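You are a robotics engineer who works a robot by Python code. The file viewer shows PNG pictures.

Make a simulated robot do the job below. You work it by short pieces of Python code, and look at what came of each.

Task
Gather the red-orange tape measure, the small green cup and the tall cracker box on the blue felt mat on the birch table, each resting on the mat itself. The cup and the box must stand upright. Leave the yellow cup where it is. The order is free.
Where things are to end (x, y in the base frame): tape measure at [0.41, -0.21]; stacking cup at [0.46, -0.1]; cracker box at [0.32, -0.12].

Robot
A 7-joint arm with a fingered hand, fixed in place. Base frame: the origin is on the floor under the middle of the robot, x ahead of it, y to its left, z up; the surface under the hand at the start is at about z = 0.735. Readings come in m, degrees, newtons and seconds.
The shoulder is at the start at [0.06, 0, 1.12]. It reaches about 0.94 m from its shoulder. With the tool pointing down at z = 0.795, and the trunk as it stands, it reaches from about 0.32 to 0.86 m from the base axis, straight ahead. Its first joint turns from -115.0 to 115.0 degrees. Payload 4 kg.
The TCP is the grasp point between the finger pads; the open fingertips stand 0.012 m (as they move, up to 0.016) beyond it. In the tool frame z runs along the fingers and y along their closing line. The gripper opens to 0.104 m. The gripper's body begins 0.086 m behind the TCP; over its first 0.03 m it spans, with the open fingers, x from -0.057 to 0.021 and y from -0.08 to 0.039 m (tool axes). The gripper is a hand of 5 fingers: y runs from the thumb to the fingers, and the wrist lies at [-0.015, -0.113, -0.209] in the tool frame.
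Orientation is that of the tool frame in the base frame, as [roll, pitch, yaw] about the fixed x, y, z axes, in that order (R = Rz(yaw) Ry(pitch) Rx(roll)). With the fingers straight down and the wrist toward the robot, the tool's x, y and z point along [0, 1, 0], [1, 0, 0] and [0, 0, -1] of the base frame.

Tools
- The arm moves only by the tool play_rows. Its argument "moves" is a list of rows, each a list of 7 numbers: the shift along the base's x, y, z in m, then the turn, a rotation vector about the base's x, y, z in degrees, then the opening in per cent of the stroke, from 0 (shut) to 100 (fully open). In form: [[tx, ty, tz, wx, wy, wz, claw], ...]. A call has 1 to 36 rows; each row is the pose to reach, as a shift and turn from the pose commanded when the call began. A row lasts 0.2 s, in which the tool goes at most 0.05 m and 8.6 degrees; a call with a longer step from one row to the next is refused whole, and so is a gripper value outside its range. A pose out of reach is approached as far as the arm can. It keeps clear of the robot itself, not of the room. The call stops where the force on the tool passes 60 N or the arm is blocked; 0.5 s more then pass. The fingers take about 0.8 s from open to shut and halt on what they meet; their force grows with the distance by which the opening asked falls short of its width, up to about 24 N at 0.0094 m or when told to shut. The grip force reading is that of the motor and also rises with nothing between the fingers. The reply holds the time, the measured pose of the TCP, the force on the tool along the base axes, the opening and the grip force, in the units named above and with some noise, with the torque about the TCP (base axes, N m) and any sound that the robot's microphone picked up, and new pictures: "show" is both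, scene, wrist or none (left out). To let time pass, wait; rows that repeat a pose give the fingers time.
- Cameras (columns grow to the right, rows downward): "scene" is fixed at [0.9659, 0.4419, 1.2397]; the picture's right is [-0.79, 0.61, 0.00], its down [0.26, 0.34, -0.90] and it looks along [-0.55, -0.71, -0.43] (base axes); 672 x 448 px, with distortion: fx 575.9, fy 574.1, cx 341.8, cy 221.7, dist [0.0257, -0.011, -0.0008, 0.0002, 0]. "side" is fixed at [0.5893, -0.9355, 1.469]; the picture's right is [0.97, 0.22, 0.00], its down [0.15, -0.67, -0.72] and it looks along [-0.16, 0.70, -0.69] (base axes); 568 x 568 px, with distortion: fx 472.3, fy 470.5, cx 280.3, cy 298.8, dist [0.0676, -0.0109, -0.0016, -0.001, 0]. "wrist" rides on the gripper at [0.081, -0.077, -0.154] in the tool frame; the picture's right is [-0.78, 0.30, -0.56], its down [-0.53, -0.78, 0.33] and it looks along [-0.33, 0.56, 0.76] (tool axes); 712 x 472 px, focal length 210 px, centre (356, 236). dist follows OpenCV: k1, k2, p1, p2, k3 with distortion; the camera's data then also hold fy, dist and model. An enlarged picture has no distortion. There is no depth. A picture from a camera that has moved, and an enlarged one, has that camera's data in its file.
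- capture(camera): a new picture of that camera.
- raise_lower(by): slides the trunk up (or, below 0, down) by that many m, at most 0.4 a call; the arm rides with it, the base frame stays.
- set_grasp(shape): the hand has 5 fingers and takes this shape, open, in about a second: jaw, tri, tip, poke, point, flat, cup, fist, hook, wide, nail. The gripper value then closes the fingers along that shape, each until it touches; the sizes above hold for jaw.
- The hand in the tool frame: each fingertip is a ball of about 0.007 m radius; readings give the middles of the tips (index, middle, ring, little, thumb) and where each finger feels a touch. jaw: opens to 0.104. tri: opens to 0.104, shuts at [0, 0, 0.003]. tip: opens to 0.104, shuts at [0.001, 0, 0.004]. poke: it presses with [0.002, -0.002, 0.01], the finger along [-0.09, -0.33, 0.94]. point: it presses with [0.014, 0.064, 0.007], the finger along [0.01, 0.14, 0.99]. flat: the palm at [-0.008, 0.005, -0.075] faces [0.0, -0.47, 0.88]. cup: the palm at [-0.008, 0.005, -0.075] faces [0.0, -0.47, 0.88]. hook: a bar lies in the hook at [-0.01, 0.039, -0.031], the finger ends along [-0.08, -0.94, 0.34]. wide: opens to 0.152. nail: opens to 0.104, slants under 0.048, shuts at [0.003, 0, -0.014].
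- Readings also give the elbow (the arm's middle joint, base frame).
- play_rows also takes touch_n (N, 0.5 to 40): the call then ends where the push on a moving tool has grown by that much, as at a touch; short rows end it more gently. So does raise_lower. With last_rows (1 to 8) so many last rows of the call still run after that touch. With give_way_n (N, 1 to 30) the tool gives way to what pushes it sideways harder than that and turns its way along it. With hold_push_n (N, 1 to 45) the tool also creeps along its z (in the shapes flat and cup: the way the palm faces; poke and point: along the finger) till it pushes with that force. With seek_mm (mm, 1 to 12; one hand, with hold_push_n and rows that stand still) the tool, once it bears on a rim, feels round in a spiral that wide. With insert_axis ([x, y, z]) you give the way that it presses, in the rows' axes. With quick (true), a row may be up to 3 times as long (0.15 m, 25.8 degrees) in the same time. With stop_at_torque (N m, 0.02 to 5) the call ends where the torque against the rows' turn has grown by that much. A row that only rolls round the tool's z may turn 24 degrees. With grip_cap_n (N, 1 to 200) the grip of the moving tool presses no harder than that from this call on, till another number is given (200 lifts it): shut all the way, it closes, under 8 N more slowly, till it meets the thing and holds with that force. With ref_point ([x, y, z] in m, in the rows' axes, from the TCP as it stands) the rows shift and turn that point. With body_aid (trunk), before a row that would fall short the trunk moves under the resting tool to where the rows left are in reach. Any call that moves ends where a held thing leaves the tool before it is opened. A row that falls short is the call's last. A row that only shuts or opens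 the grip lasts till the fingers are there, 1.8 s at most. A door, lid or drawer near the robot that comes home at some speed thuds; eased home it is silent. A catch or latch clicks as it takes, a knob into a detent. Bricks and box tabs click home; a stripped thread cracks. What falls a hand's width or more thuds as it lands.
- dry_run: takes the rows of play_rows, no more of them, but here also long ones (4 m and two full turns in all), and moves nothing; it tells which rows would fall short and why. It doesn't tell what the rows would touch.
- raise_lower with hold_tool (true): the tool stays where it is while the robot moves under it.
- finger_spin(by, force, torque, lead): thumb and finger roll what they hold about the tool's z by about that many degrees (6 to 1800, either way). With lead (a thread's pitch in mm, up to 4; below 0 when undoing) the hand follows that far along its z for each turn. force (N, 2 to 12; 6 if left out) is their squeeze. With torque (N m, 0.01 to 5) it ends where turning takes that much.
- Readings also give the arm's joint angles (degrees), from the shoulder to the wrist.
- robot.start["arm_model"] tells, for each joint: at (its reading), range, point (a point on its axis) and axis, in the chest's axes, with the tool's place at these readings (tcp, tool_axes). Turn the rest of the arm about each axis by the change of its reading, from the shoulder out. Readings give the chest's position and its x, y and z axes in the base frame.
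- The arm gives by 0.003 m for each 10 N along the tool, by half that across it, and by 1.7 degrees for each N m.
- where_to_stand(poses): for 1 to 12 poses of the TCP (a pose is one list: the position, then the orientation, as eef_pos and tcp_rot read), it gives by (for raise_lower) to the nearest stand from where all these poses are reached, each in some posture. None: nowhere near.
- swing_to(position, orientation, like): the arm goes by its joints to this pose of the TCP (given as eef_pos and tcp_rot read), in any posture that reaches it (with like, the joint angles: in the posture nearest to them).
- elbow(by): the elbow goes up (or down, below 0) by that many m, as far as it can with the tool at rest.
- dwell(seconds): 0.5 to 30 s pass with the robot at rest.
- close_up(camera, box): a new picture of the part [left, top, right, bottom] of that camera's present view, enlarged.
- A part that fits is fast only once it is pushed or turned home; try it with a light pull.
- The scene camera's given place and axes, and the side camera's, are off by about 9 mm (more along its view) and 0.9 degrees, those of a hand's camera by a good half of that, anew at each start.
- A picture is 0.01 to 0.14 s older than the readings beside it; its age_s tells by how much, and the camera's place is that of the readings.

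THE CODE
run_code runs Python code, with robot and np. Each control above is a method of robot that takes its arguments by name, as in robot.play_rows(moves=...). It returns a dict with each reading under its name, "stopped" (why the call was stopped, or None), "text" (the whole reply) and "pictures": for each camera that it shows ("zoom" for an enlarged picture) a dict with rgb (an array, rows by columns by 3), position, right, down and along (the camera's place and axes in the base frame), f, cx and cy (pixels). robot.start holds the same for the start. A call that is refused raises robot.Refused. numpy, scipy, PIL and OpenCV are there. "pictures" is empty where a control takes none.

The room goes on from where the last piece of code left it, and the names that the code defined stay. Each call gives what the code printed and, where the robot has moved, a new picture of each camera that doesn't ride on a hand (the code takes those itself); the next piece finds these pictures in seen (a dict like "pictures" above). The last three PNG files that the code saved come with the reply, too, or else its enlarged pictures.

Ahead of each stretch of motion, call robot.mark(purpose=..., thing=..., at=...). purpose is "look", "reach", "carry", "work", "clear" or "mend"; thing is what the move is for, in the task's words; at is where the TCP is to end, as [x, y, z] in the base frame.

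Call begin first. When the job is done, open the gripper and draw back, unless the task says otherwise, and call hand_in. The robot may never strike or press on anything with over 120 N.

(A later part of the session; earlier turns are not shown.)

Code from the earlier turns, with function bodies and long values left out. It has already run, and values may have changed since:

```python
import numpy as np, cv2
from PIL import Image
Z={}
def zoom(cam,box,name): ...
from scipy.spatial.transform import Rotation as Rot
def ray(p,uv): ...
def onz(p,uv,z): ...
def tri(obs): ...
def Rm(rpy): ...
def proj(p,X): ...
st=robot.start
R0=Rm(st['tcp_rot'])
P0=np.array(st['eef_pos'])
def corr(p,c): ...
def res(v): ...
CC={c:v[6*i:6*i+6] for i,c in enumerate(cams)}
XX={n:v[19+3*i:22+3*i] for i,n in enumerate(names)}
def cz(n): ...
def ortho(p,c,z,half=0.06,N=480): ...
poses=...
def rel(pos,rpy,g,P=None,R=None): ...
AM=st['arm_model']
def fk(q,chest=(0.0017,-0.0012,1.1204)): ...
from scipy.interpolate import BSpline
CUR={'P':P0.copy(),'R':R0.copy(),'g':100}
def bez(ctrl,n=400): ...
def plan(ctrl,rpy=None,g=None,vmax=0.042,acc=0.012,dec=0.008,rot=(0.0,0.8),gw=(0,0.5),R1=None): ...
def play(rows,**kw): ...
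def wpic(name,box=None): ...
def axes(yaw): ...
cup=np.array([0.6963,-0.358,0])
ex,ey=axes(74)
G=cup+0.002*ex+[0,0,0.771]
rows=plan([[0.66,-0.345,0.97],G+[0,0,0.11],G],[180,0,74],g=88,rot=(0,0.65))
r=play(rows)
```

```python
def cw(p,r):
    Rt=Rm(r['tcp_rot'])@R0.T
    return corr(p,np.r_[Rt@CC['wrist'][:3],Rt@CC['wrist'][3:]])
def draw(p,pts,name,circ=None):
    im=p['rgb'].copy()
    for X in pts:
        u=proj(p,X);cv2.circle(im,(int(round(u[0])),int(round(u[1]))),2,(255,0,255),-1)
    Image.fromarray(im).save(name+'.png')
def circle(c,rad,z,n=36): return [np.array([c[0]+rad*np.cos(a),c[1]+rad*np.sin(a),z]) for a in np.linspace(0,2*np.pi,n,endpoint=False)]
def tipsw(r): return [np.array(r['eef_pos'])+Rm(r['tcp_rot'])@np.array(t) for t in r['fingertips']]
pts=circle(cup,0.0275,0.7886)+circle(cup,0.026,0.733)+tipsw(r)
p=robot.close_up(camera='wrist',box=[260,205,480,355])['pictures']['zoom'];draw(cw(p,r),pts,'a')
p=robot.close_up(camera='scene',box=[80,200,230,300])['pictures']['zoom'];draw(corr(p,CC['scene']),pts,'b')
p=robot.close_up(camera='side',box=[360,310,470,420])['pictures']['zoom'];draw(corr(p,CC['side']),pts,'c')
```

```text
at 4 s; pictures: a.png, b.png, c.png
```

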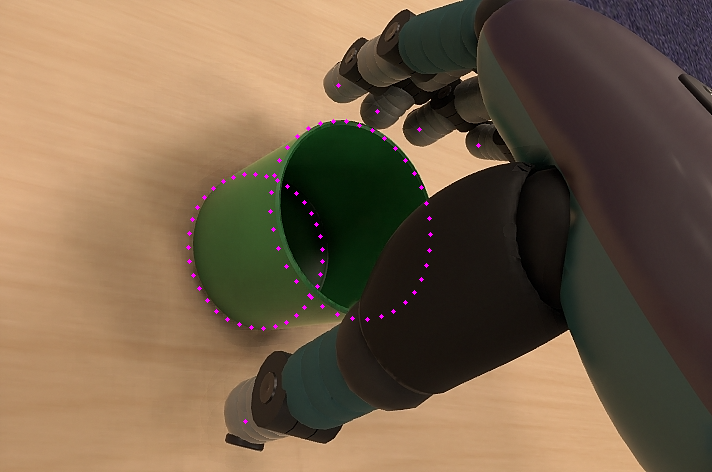

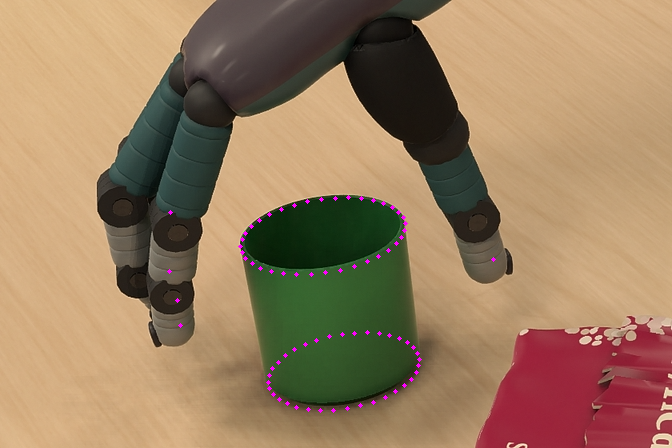

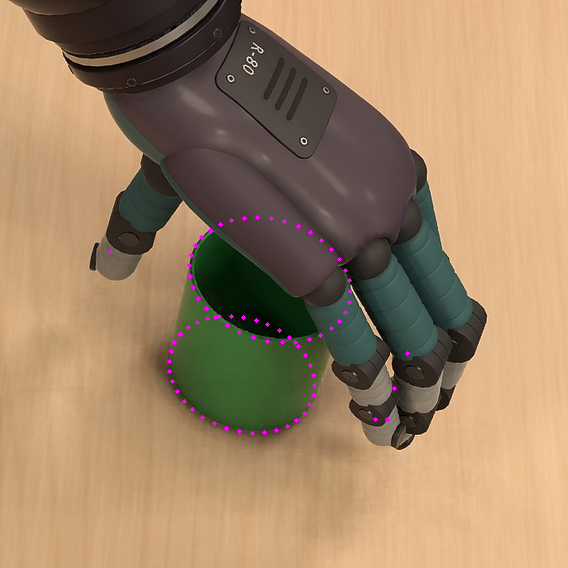

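```python
d=0.002*ey-0.0005*ex
rows=[[d[0]*.6,d[1]*.6,0,0,0,0,72],[d[0],d[1],0,0,0,0,58],[d[0],d[1],0,0,0,0,42]]
r=play(rows,grip_cap_n=8)
p=robot.close_up(camera='wrist',box=[260,205,480,355])['pictures']['zoom'];draw(cw(p,r),circle(cup,0.0275,0.7886)+tipsw(r),'a')
p=robot.close_up(camera='scene',box=[80,200,230,300])['pictures']['zoom'];draw(corr(p,CC['scene']),circle(cup,0.0275,0.7886)+tipsw(r),'b')
```

```text
time: 5.8
eef_pos: [0.696, -0.3576, 0.7729]
tcp_rot: [179.9, -0.3, 73.9]
force: [0.7, 0.6, -0.5]
wrist_torque: [0.02, -0.02, 0.01]
width: 0.0472
gripper_force: 8.7
shape: jaw
fingertips: [[0.005, 0.0312, 0.0039], [-0.0113, 0.0319, 0.0037], [-0.0261, 0.0255, -0.0002], [-0.042, 0.0275, -0.0118], [0.0001, -0.032, 0.0026]]
touch: [[0.0051, 0.0274, 0.0031], [-0.0088, 0.0263, 0.003], -, -, [0.0004, -0.0258, 0.0025]]
joint angles: [41.0, 79.1, 18.8, 49.1, -7.6, 18.3, -20.4]
elbow: [0.3224, -0.2243, 1.1854]
joints allow a turn about the tool's z of: [80.0, -40.0]
trunk travel left (down, up): [-0.7, 0.29]
chest position: [0.0012, -0.0016, 1.1197]
chest axes: [[1.0, 0.0, -0.002], [0.0, 1.0, 0.0008], [0.002, -0.0008, 1.0]]
cmd [ 0.6986 -0.3571  0.771 ]
at 6 s; pictures: scene, side, a.png, b.png
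```

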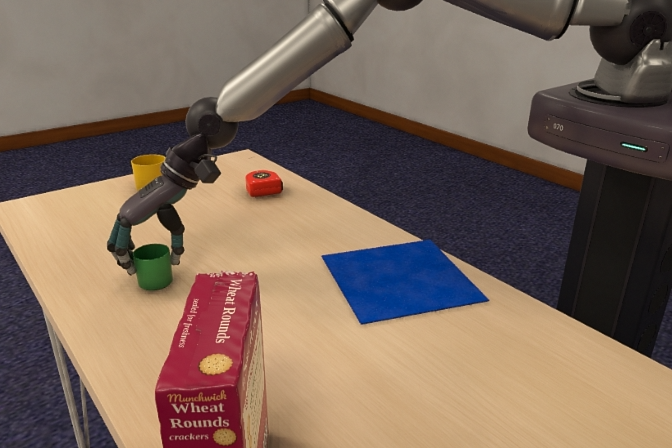

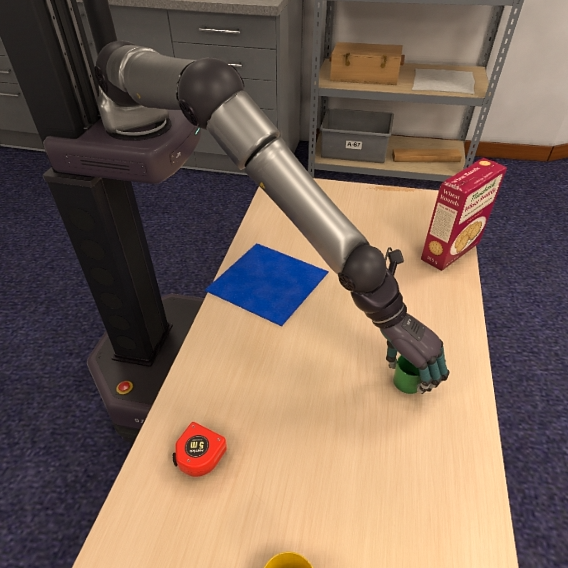

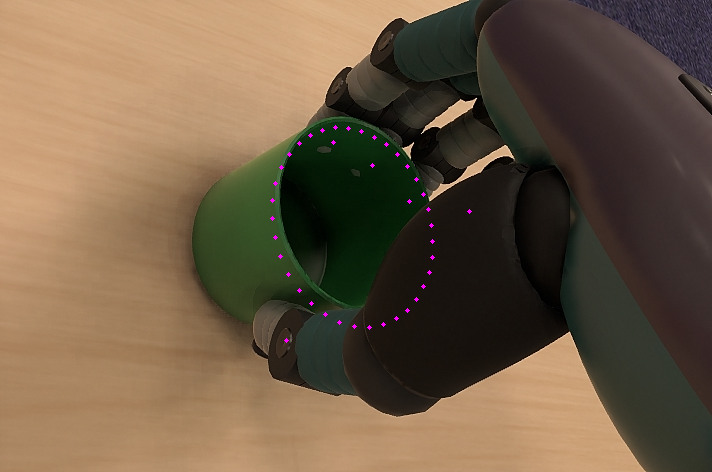

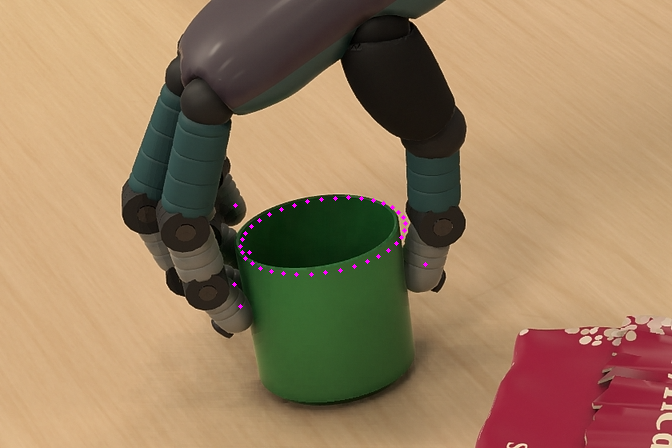

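```python
D=np.array([0.46,-0.1,0])+0.002*ex-0.001*ey
P=CUR['P']
rows=plan([P+[0,0,0.085],[0.58,-0.23,0.87],D+[0,0,0.86],D+[0,0,0.785]],acc=0.008,dec=0.007)
print(len(rows),robot.dry_run(moves=rows)['text'])
robot.mark(purpose='carry',thing='small green cup',at=[float(D[0]),float(D[1]),0.776])
r=play(rows)
dz=r['eef_pos'][2]-0.7729
pts=circle([0.46,-0.1],0.0275,0.7886+dz)+circle([0.46,-0.1],0.026,0.733+dz)+[XX['mat'+k] for k in 'ABCD']
p=robot.close_up(camera='wrist',box=[200,165,500,365])['pictures']['zoom'];draw(cw(p,r),pts,'a')
p=robot.close_up(camera='scene',box=[290,200,500,340])['pictures']['zoom'];draw(corr(p,CC['scene']),pts,'b')
p=robot.close_up(camera='side',box=[200,195,360,355])['pictures']['zoom'];draw(corr(p,CC['side']),pts,'c')
```

```text
16 every row is in reach
fingertips at the last pose, as now bent (base frame): [[0.489, -0.1, 0.783], [0.484, -0.117, 0.783], [0.474, -0.13, 0.787], [0.472, -0.145, 0.799], [0.427, -0.089, 0.784]]
time: 7.7
eef_pos: [0.6389, -0.2939, 0.8555]
tcp_rot: [179.8, -0.3, 73.9]
force: [0.1, 0.5, 0.1]
wrist_torque: [0.04, 0.08, 0.0]
width: 0.0425
gripper_force: 0.0
shape: jaw
fingertips: [[0.0063, 0.0277, 0.0028], [-0.0104, 0.029, 0.0044], [-0.0275, 0.0304, 0.001], [-0.0431, 0.0318, -0.0122], [0.0006, -0.0298, 0.0027]]
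joint angles: [40.7, 57.4, 15.8, 78.7, -6.3, 9.4, -14.4]
elbow: [0.2831, -0.1913, 1.3084]
joints allow a turn about the tool's z of: [130.0, -90.0]
trunk travel left (down, up): [-0.7, 0.29]
chest position: [0.0034, -0.0015, 1.1193]
chest axes: [[1.0, 0.0, -0.0027], [0.0001, 1.0, 0.0015], [0.0027, -0.0015, 1.0]]
stopped in row 8: the held thing left the tool; the commanded pose is now the measured one
cmd [ 0.6389 -0.2939  0.8555]
at 9 s; pictures: scene, side, a.png, b.png, c.png
```

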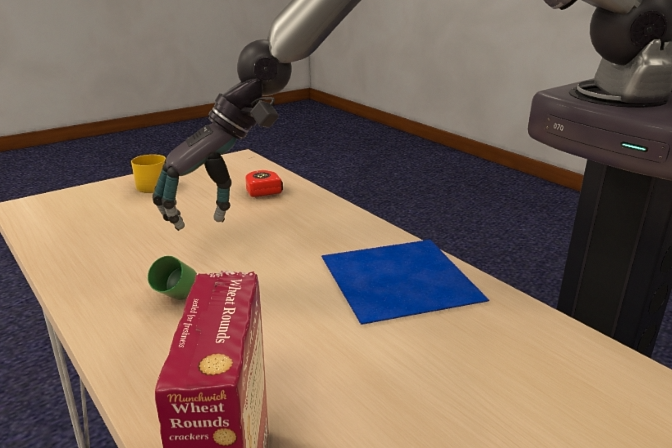

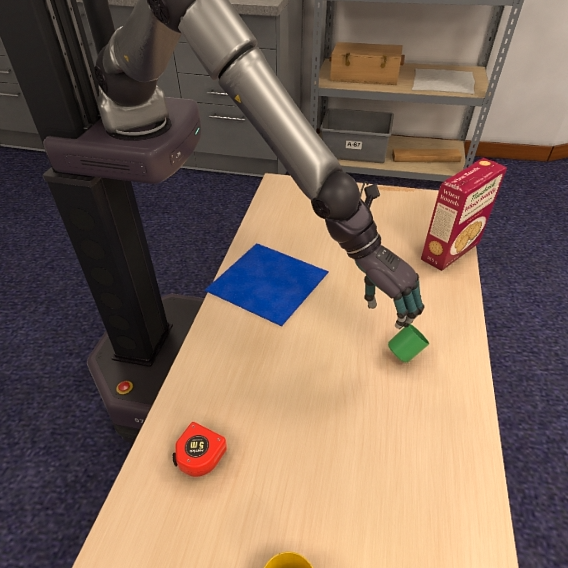

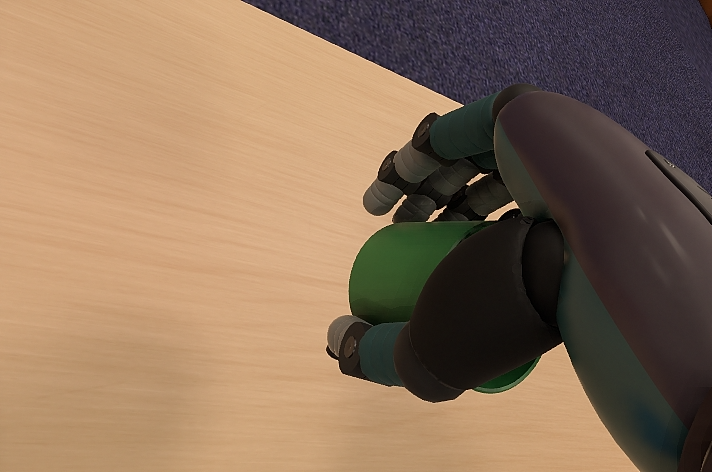

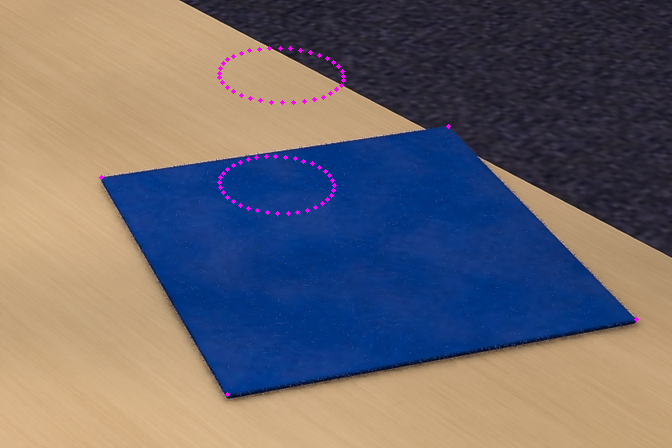

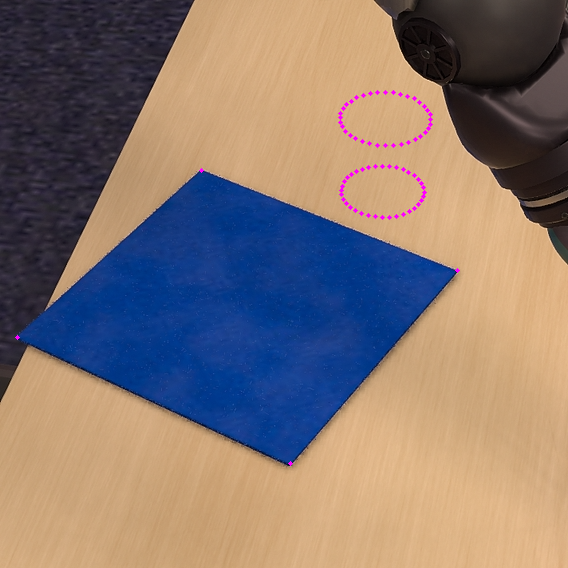

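```python
import time
time.sleep(2.5)
p=robot.close_up(camera='scene',box=[90,200,270,320])['pictures']['zoom'];Z['scene_c2']=p;Image.fromarray(p['rgb']).save('a.png')
p=robot.close_up(camera='side',box=[340,280,480,420])['pictures']['zoom'];Z['side_c2']=p;Image.fromarray(p['rgb']).save('b.png')
wpic('wrist_2')
```

```text
at 9 s; pictures: a.png, b.png, wrist_2.png
```

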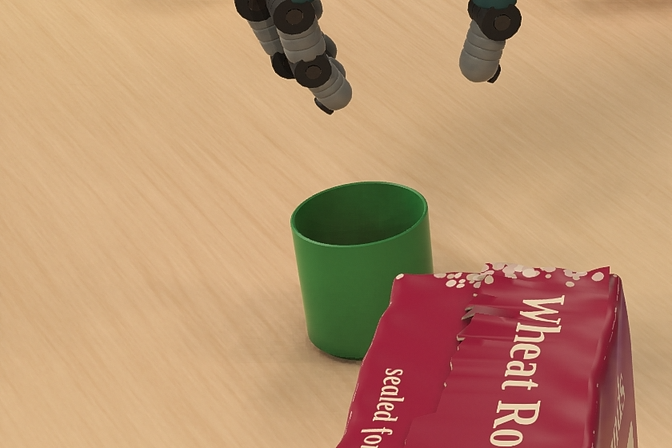

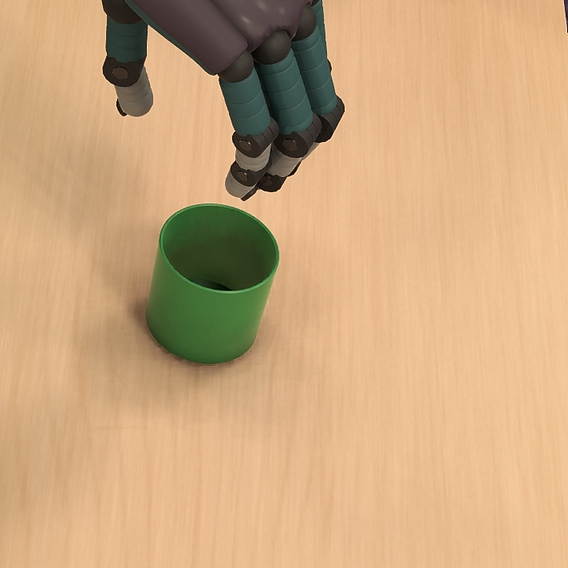

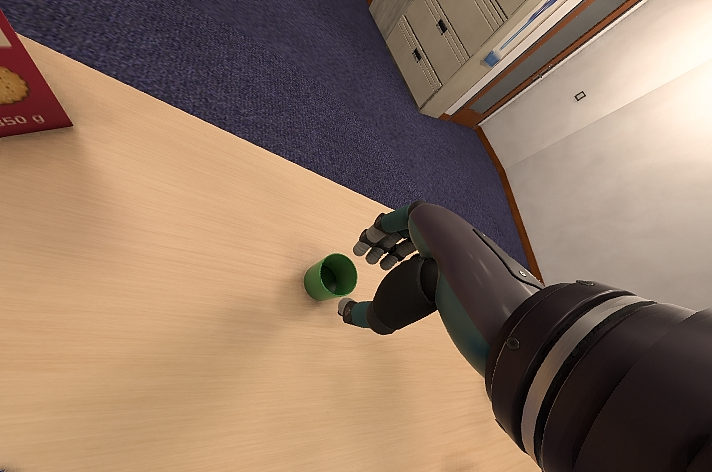

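```python
p=robot.close_up(camera='wrist',box=[270,235,390,315])['pictures']['zoom'];pw=cw(p,r)
c1=onz(cz('side_c2'),(219.5,248),0.7886);c2=onz(cz('scene_c2'),(359.5,214),0.7886);print(c1,c2)
Image.fromarray(np.hstack([ortho(q,c1,0.7886,0.04,400) for q in [cz('side_c2'),cz('scene_c2'),pw]])).save('o_cup.png')
robot.mark(purpose='mend',thing='small green cup',at=[float(c1[0]),float(c1[1]),0.762])
r=robot.set_grasp(shape='tri');print(r['text']);CUR['g']=100
```

```text
[ 0.6617 -0.31    0.7886] [ 0.6606 -0.3114  0.7886]
time: 10.0
eef_pos: [0.6403, -0.2943, 0.8581]
tcp_rot: [179.6, -0.2, 73.9]
force: [0.2, -0.5, -0.3]
wrist_torque: [-0.01, -0.02, -0.02]
width: 0.0956
gripper_force: 0.1
shape: tri
fingertips: [[0.0085, 0.0585, 0.0033], [-0.0089, 0.0579, 0.0042], [-0.0255, -0.0082, -0.052], [-0.0358, -0.0092, -0.0568], [0.0004, -0.057, 0.0027]]
joint angles: [40.8, 57.5, 15.9, 78.4, -6.3, 9.4, -14.4]
elbow: [0.2829, -0.1931, 1.3077]
trunk travel left (down, up): [-0.7, 0.29]
chest position: [0.0016, -0.0016, 1.1193]
chest axes: [[1.0, 0.0, -0.0017], [0.0, 1.0, 0.0006], [0.0017, -0.0006, 1.0]]
at 10 s; pictures: scene, side, o_cup.png
```

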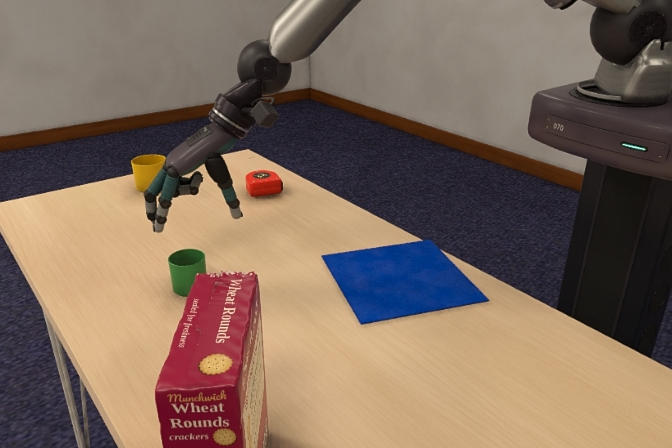

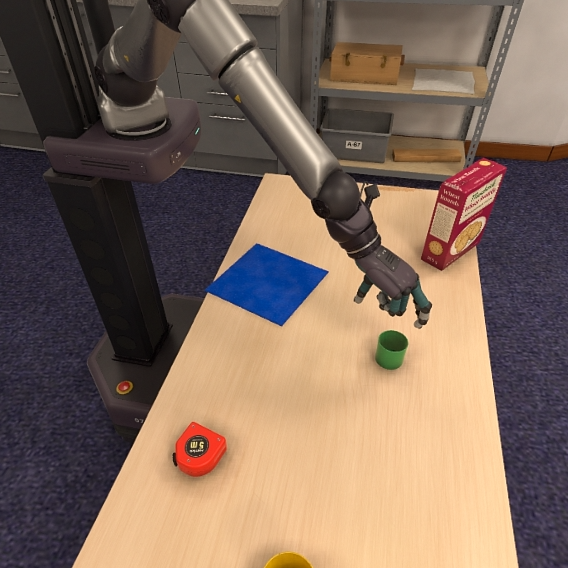

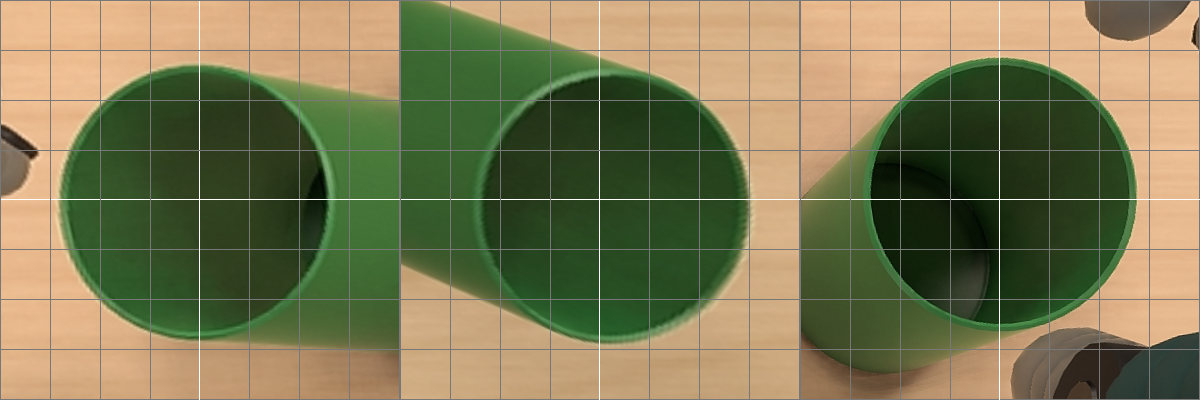

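```python
CUR['P']=np.array([0.6389,-0.2939,0.8555])
Pm=np.array(r['eef_pos']);Rt=Rm(r['tcp_rot'])
pts=tipsw(r)+[Pm+Rt@np.array([-0.026,y,z]) for y in np.arange(-0.03,0.051,0.01) for z in (-0.02,-0.03,-0.04)]
p=robot.close_up(camera='scene',box=[120,140,270,240])['pictures']['zoom'];draw(corr(p,CC['scene']),pts,'b')
p=robot.close_up(camera='side',box=[340,240,450,350])['pictures']['zoom'];draw(corr(p,CC['side']),pts,'c')
```

```text
at 12 s; pictures: b.png, c.png
```

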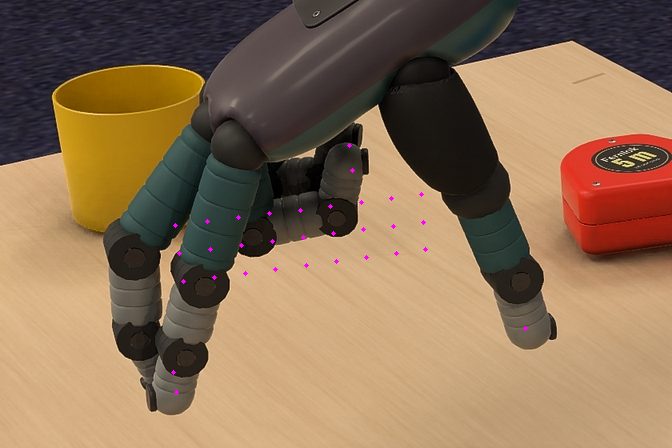

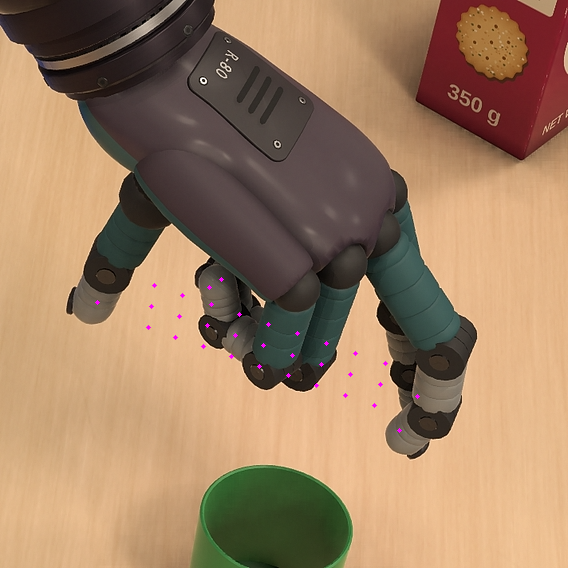

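```python
cup=np.array([0.6617,-0.3102,0])
G=cup+[0.0012,-0.0005,0.768]
rows=plan([G+[-0.003,0.002,0.07],G+[0,0,0.04],G],[180,0,74],g=85,acc=0.008,dec=0.005,gw=(0.3,1.0))
robot.mark(purpose='mend',thing='small green cup',at=[float(a) for a in G])
r=play(rows)
pts=circle(cup,0.0275,0.7886)+circle(cup,0.025,0.733)+tipsw(r)
p=robot.close_up(camera='wrist',box=[260,205,480,355])['pictures']['zoom'];draw(cw(p,r),pts,'a')
p=robot.close_up(camera='scene',box=[110,200,260,300])['pictures']['zoom'];draw(corr(p,CC['scene']),pts,'b')
p=robot.close_up(camera='side',box=[340,285,450,395])['pictures']['zoom'];draw(corr(p,CC['side']),pts,'c')
print(Rm(r['tcp_rot']).T@(cup+[0,0,0.7886]-r['eef_pos']))
```

```text
time: 14.4
eef_pos: [0.664, -0.3106, 0.77]
tcp_rot: [180.0, 0.2, 73.9]
force: [0.1, 0.5, 0.1]
wrist_torque: [0.0, -0.03, -0.02]
width: 0.0896
gripper_force: 0.0
shape: tri
fingertips: [[0.0078, 0.0526, 0.0037], [-0.0094, 0.0518, 0.0044], [-0.0249, -0.0084, -0.0559], [-0.0365, -0.0079, -0.0632], [0.0, -0.0529, 0.0024]]
joint angles: [39.4, 71.7, 15.3, 66.2, -7.4, 7.8, -16.1]
elbow: [0.3151, -0.2117, 1.2297]
joints allow a turn about the tool's z of: [100.0, -70.0]
trunk travel left (down, up): [-0.7, 0.29]
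chest position: [0.0018, -0.0018, 1.1193]
chest axes: [[1.0, 0.0, -0.0019], [0.0, 1.0, 0.0007], [0.0019, -0.0007, 1.0]]
cmd [ 0.6629 -0.3107  0.768 ]
[-0.0003 -0.0023 -0.0186]
at 14 s; pictures: scene, side, a.png, b.png, c.png
```

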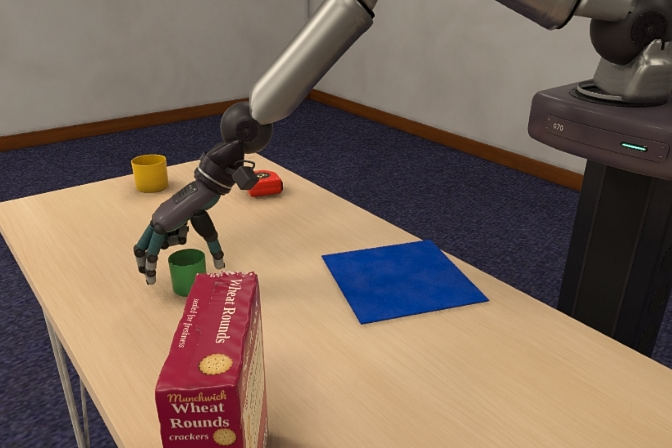

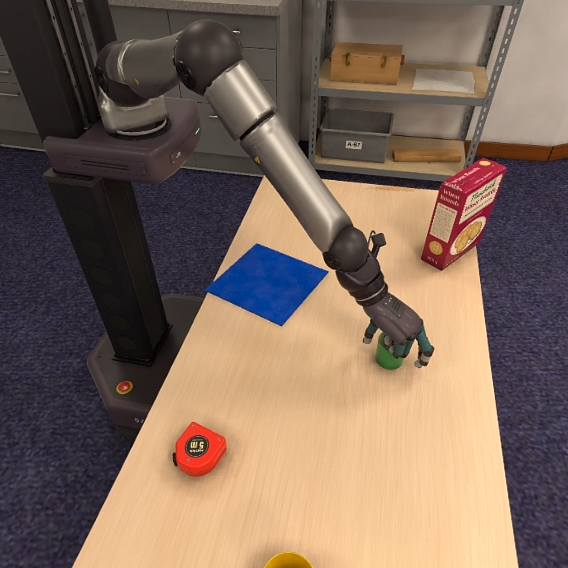

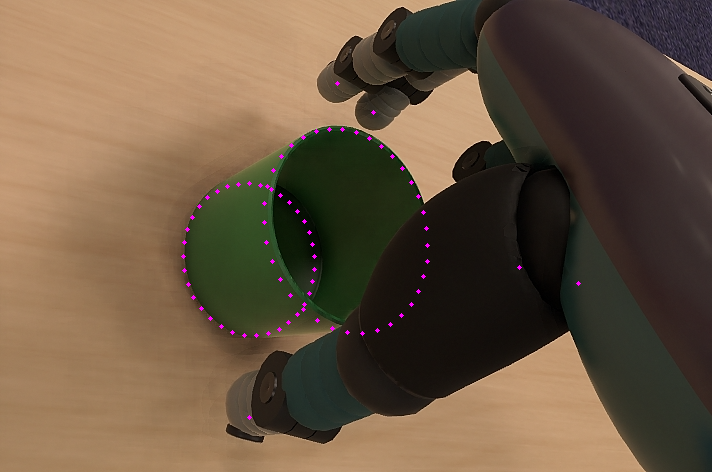

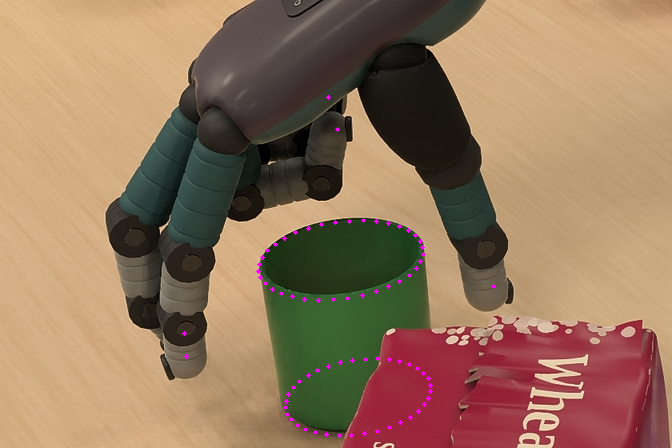

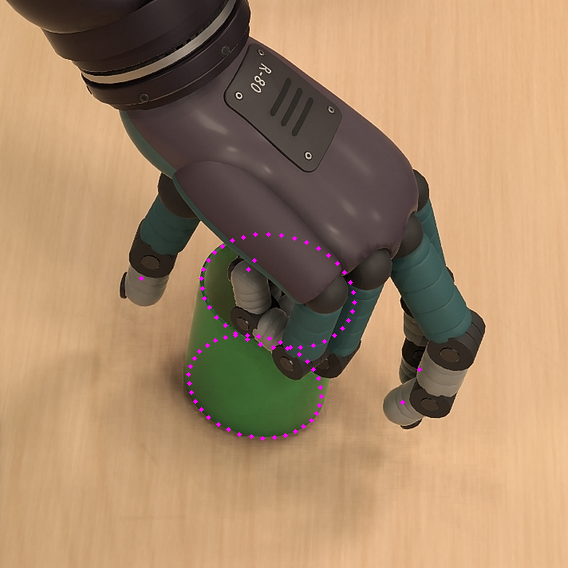

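```python
d=-0.001*ey
rows=[[d[0],d[1],-0.002,0,0,0,68],[d[0],d[1],-0.003,0,0,0,56],[d[0],d[1],-0.003,0,0,0,0]]
r=play(rows,grip_cap_n=14)
pts=circle(cup,0.0275,0.7886)+circle(cup,0.025,0.733)+tipsw(r)
p=robot.close_up(camera='wrist',box=[260,205,480,355])['pictures']['zoom'];draw(cw(p,r),pts,'a')
p=robot.close_up(camera='scene',box=[110,200,260,300])['pictures']['zoom'];draw(corr(p,CC['scene']),pts,'b')
p=robot.close_up(camera='side',box=[340,285,450,395])['pictures']['zoom'];draw(corr(p,CC['side']),pts,'c')
```

```text
time: 16.4
eef_pos: [0.6622, -0.3124, 0.768]
tcp_rot: [180.0, 0.2, 73.9]
force: [0.3, 0.5, 0.3]
wrist_torque: [-0.02, 0.02, -0.01]
width: 0.0472
gripper_force: 13.5
shape: tri
fingertips: [[0.01, 0.0315, 0.0041], [-0.0082, 0.0298, 0.0045], [-0.0251, -0.0081, -0.0591], [-0.0361, -0.0078, -0.0654], [-0.0001, -0.0321, 0.003]]
touch: [[0.0073, 0.0258, 0.0044], [-0.0072, 0.0259, 0.0041], -, -, [-0.0004, -0.0265, 0.0033]]
joint angles: [39.6, 72.0, 15.3, 66.3, -7.5, 7.4, -16.3]
elbow: [0.3173, -0.2091, 1.2272]
joints allow a turn about the tool's z of: [100.0, -70.0]
trunk travel left (down, up): [-0.7, 0.29]
chest position: [0.0018, -0.0018, 1.1193]
chest axes: [[1.0, 0.0, -0.0019], [0.0, 1.0, 0.0007], [0.0019, -0.0007, 1.0]]
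cmd [ 0.6619 -0.3104  0.765 ]
at 16 s; pictures: scene, side, a.png, b.png, c.png
```

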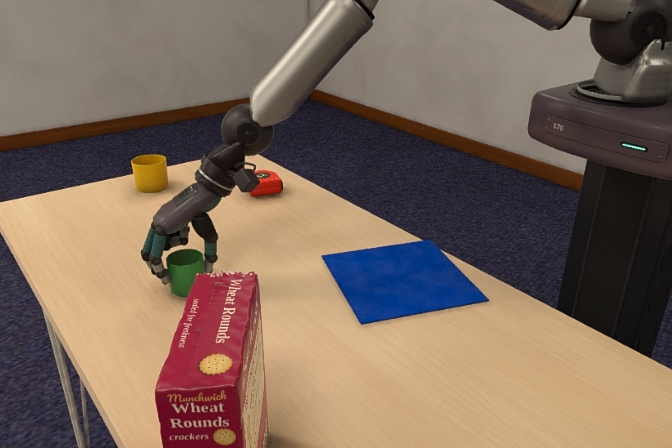

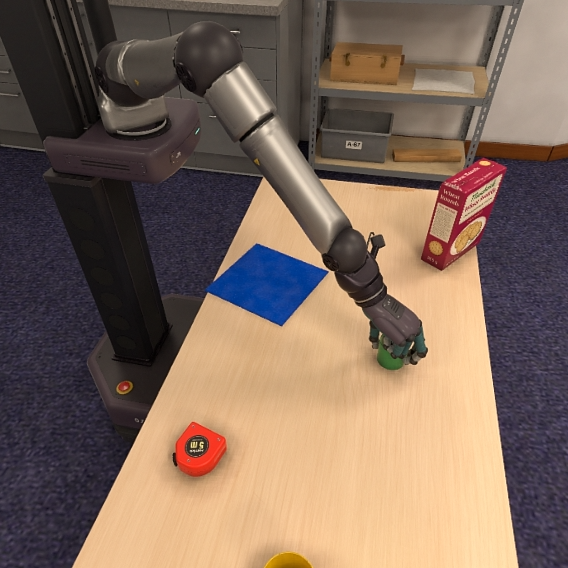

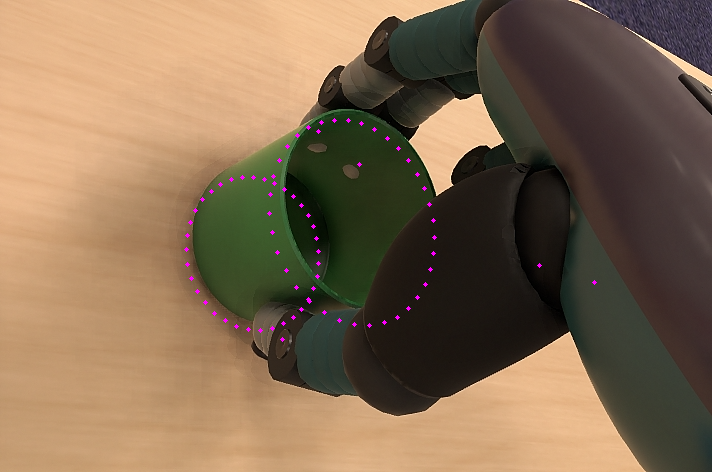

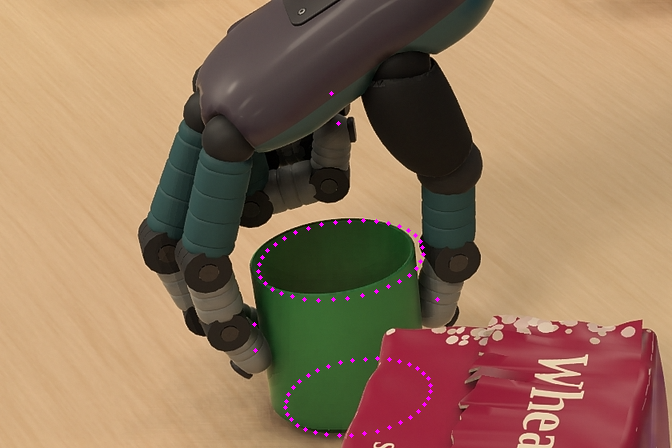

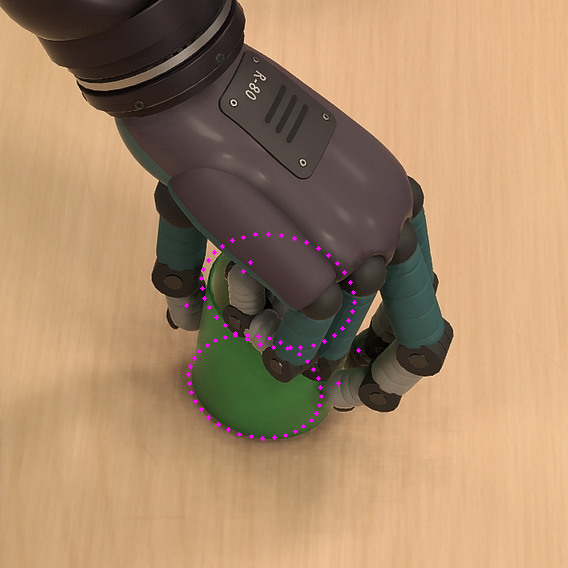

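```python
D=np.array([0.46,-0.1,0])
P=CUR['P']
rows=plan([P+[0,0,0.036],[0.62,-0.265,0.803],[0.50,-0.14,0.803],D+[0,0,0.803],D+[0,0,0.779]],vmax=0.028,acc=0.005,dec=0.005)
print(len(rows),robot.dry_run(moves=rows)['text'])
robot.mark(purpose='carry',thing='small green cup',at=[float(D[0]),float(D[1]),0.771])
r=play(rows)
dz=r['eef_pos'][2]-0.768
pts=circle([0.46,-0.1],0.0275,0.7886+dz)+circle([0.46,-0.1],0.025,0.733+dz)+[XX['mat'+k] for k in 'ABCD']
p=robot.close_up(camera='wrist',box=[200,165,500,365])['pictures']['zoom'];draw(cw(p,r),pts,'a')
p=robot.close_up(camera='scene',box=[290,200,500,340])['pictures']['zoom'];draw(corr(p,CC['scene']),pts,'b')
p=robot.close_up(camera='side',box=[200,195,360,355])['pictures']['zoom'];draw(corr(p,CC['side']),pts,'c')
```

```text
17 every row is in reach
fingertips at the last pose, as now bent (base frame): [[0.493, -0.1, 0.777], [0.487, -0.117, 0.778], [0.446, -0.122, 0.84], [0.443, -0.133, 0.846], [0.43, -0.092, 0.778]]
time: 21.4
eef_pos: [0.4593, -0.1011, 0.7809]
tcp_rot: [179.9, 0.2, 73.9]
force: [-0.9, 0.6, -0.1]
wrist_torque: [-0.04, 0.04, -0.03]
width: 0.0464
gripper_force: 13.9
shape: tri
fingertips: [[0.0097, 0.0299, 0.0036], [-0.0082, 0.0298, 0.0045], [-0.0255, -0.0038, -0.0657], [-0.0367, -0.0045, -0.0701], [-0.0001, -0.0321, 0.003]]
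touch: [[0.008, 0.0267, 0.0045], [-0.0072, 0.0259, 0.0037], -, -, [0.0004, -0.0272, 0.0033]]
joint angles: [23.0, 51.3, 7.1, 124.9, 5.7, -33.3, -10.3]
elbow: [0.3112, -0.1075, 1.3395]
joints allow a turn about the tool's z of: [340.0, -50.0]
trunk travel left (down, up): [-0.7, 0.29]
chest position: [0.0012, -0.0001, 1.1199]
chest axes: [[1.0, 0.0, -0.0015], [0.0, 1.0, -0.0002], [0.0015, 0.0002, 1.0]]
cmd [ 0.46  -0.1    0.779]
at 21 s; pictures: scene, side, a.png, b.png, c.png
```

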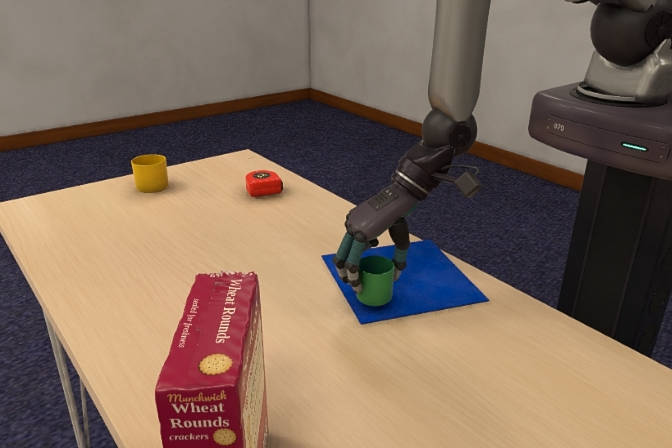

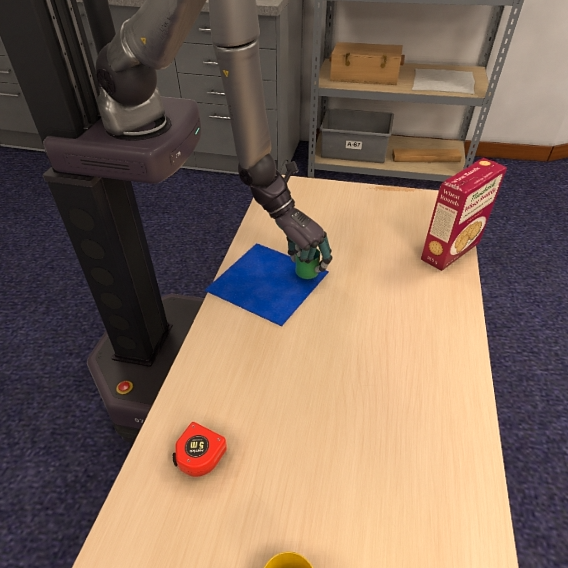

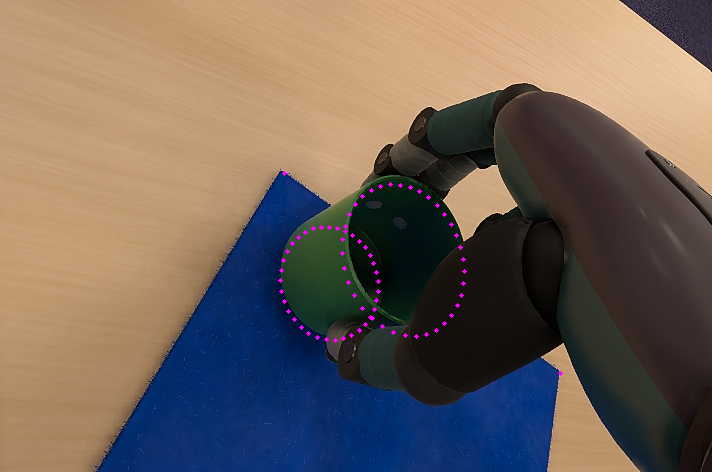

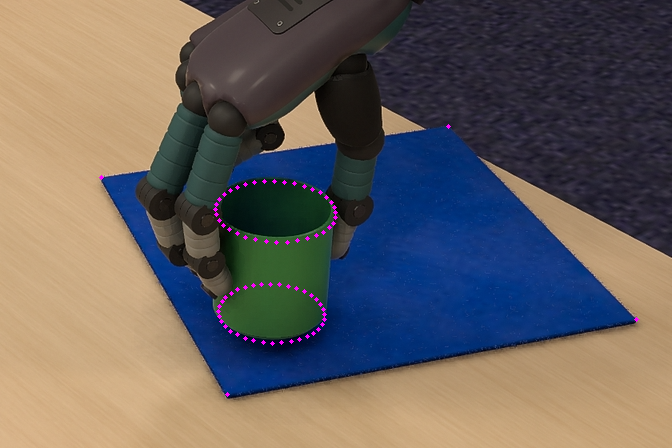

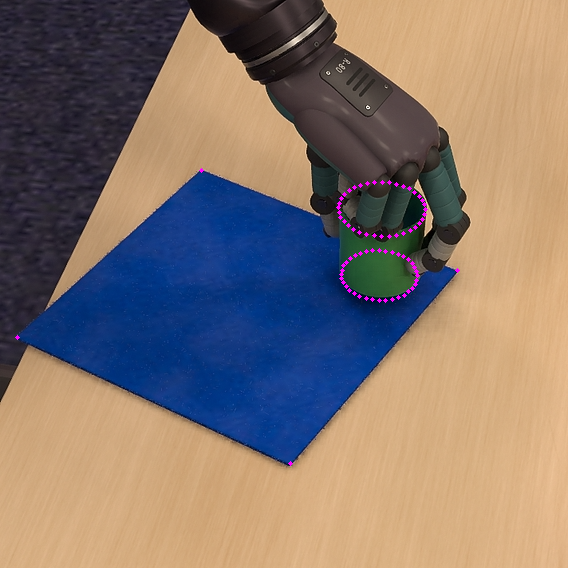

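```python
rows=[[0,0,-z,0,0,0,0] for z in (0.004,0.007,0.009,0.011,0.0125,0.014)]
r=play(rows,touch_n=2.0)
pts=circle([0.46,-0.1],0.0275,0.7916)+circle([0.46,-0.1],0.025,0.736)
p=robot.close_up(camera='scene',box=[320,230,440,320])['pictures']['zoom'];draw(corr(p,CC['scene']),pts,'b')
```

```text
time: 23.3
eef_pos: [0.4595, -0.1, 0.7705]
tcp_rot: [179.8, 0.3, 74.0]
force: [0.5, -0.1, 0.8]
wrist_torque: [-0.02, -0.01, 0.0]
width: 0.0457
gripper_force: 13.6
shape: tri
fingertips: [[0.0089, 0.0311, 0.0043], [-0.0086, 0.029, 0.0036], [-0.0255, -0.0038, -0.0657], [-0.0367, -0.0045, -0.0701], [0.001, -0.0317, 0.0024]]
touch: [[0.0079, 0.0261, 0.0051], [-0.0069, 0.0254, 0.0046], -, -, [0.0003, -0.0272, 0.0031]]
joint angles: [23.6, 53.8, 7.8, 124.0, 6.1, -34.9, -11.3]
elbow: [0.3204, -0.1113, 1.3264]
joints allow a turn about the tool's z of: [340.0, -50.0]
trunk travel left (down, up): [-0.701, 0.289]
chest position: [0.0014, -0.0001, 1.121]
chest axes: [[1.0, 0.0, -0.0014], [0.0, 1.0, -0.0001], [0.0014, 0.0001, 1.0]]
stopped in row 6: the force on the tool changed by as much as was asked; the commanded pose now lies on the row's line, as far along as the tool got
cmd [ 0.4595 -0.1     0.7705]
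at 23 s; pictures: scene, side, b.png
```

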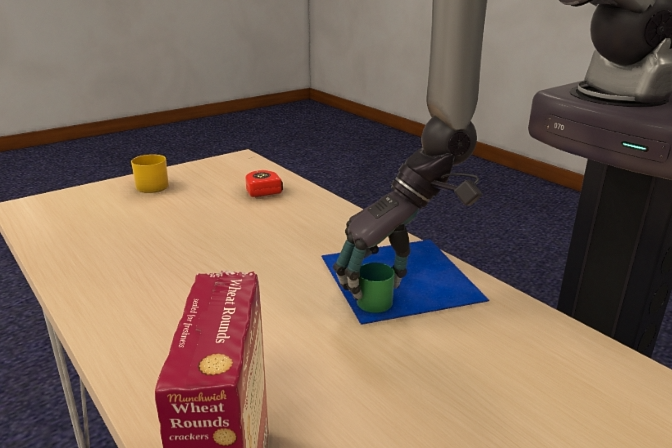

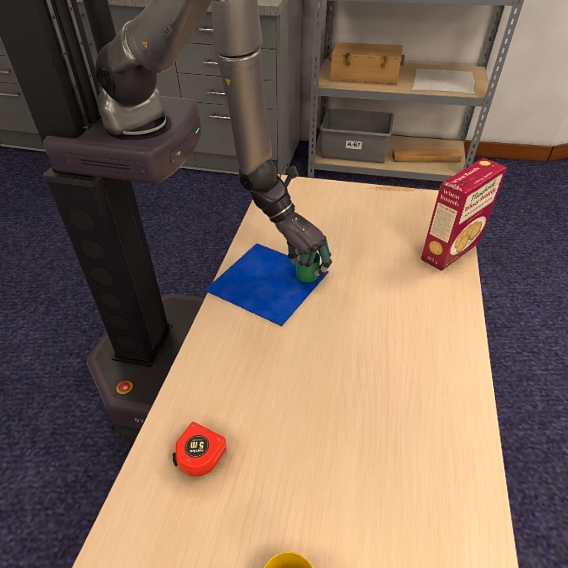

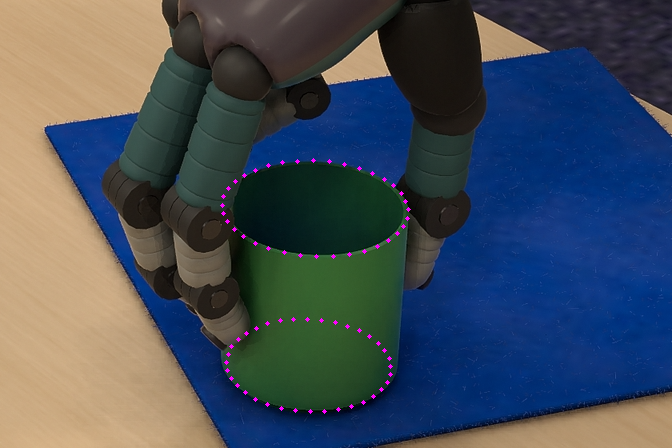

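```python
robot.mark(purpose='clear',thing='small green cup',at=[0.46,-0.1,0.83])
r=play([[0,0,0,0,0,0,52],[0,0,0.001,0,0,0,85]])
tape=np.array([0.367,-0.5828,0]);ex,ey=axes(74)
G=tape+0.005*ex+[0,0,0.754]
P=CUR['P']
rows=plan([P+[0,0,0.06],P+[0,-0.01,0.10],[0.41,-0.36,0.88],G+[0,0.01,0.115],G+[0,0,0.06],G],[180,0,74],g=100,acc=0.012,dec=0.006,gw=(0.0,0.3))
print(len(rows),robot.dry_run(moves=rows)['text'])
robot.mark(purpose='reach',thing='red-orange tape measure',at=[float(a) for a in G])
r=play(rows)
pts=[XX['screw1'],XX['screw2'],XX['screw3'],tape+[0,0,0.7697]]+tipsw(r)
p=robot.close_up(camera='wrist',box=[260,205,480,355])['pictures']['zoom'];draw(cw(p,r),pts,'a')
p=robot.close_up(camera='scene',box=[200,130,335,220])['pictures']['zoom'];draw(corr(p,CC['scene']),pts,'b')
p=robot.close_up(camera='side',box=[140,380,270,510])['pictures']['zoom'];draw(corr(p,CC['side']),pts,'c')
print(Rm(r['tcp_rot']).T@(tape+[0,0,0.7697]-r['eef_pos']))
```

```text
time: 24.8
eef_pos: [0.4597, -0.1007, 0.771]
tcp_rot: [179.9, 0.3, 74.0]
force: [0.7, -0.4, -0.4]
wrist_torque: [0.0, -0.02, -0.04]
width: 0.0891
gripper_force: 0.1
shape: tri
fingertips: [[0.0086, 0.051, 0.0032], [-0.0097, 0.0508, 0.0039], [-0.0248, -0.0067, -0.0565], [-0.0359, -0.0082, -0.0619], [0.0001, -0.0532, 0.0028]]
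joint angles: [23.6, 53.7, 7.8, 124.0, 6.1, -34.8, -11.3]
elbow: [0.3162, -0.1128, 1.3265]
joints allow a turn about the tool's z of: [340.0, -50.0]
trunk travel left (down, up): [-0.701, 0.289]
chest position: [0.0014, -0.0001, 1.121]
chest axes: [[1.0, 0.0, -0.0014], [0.0, 1.0, -0.0001], [0.0014, 0.0001, 1.0]]
cmd [ 0.4595 -0.1     0.7715]
21 every row is in reach
fingertips at the last pose, as now bent (base frame): [[0.421, -0.584, 0.749], [0.416, -0.601, 0.749], [0.356, -0.601, 0.809], [0.352, -0.612, 0.815], [0.319, -0.564, 0.75]]
time: 30.1
eef_pos: [0.3689, -0.5793, 0.7527]
tcp_rot: [-180.0, -0.1, 74.1]
force: [-0.3, -0.1, 0.0]
wrist_torque: [0.01, 0.0, 0.0]
width: 0.1015
gripper_force: 0.1
shape: tri
fingertips: [[0.009, 0.059, 0.0029], [-0.0087, 0.0591, 0.0043], [-0.0253, -0.007, -0.0551], [-0.0359, -0.0079, -0.062], [0.0005, -0.0591, 0.0024]]
joint angles: [94.8, 89.0, 55.4, 57.2, -37.1, 32.2, -49.8]
elbow: [0.0274, -0.348, 1.1276]
joints allow a turn about the tool's z of: [150.0, -40.0]
trunk travel left (down, up): [-0.701, 0.289]
chest position: [-0.0, -0.0018, 1.1204]
chest axes: [[1.0, 0.0, -0.0004], [0.0, 1.0, 0.0017], [0.0004, -0.0017, 1.0]]
cmd [ 0.3684 -0.578   0.754 ]
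[-0.0039 -0.0009 -0.017 ]
at 30 s; pictures: scene, side, a.png, b.png, c.png
```

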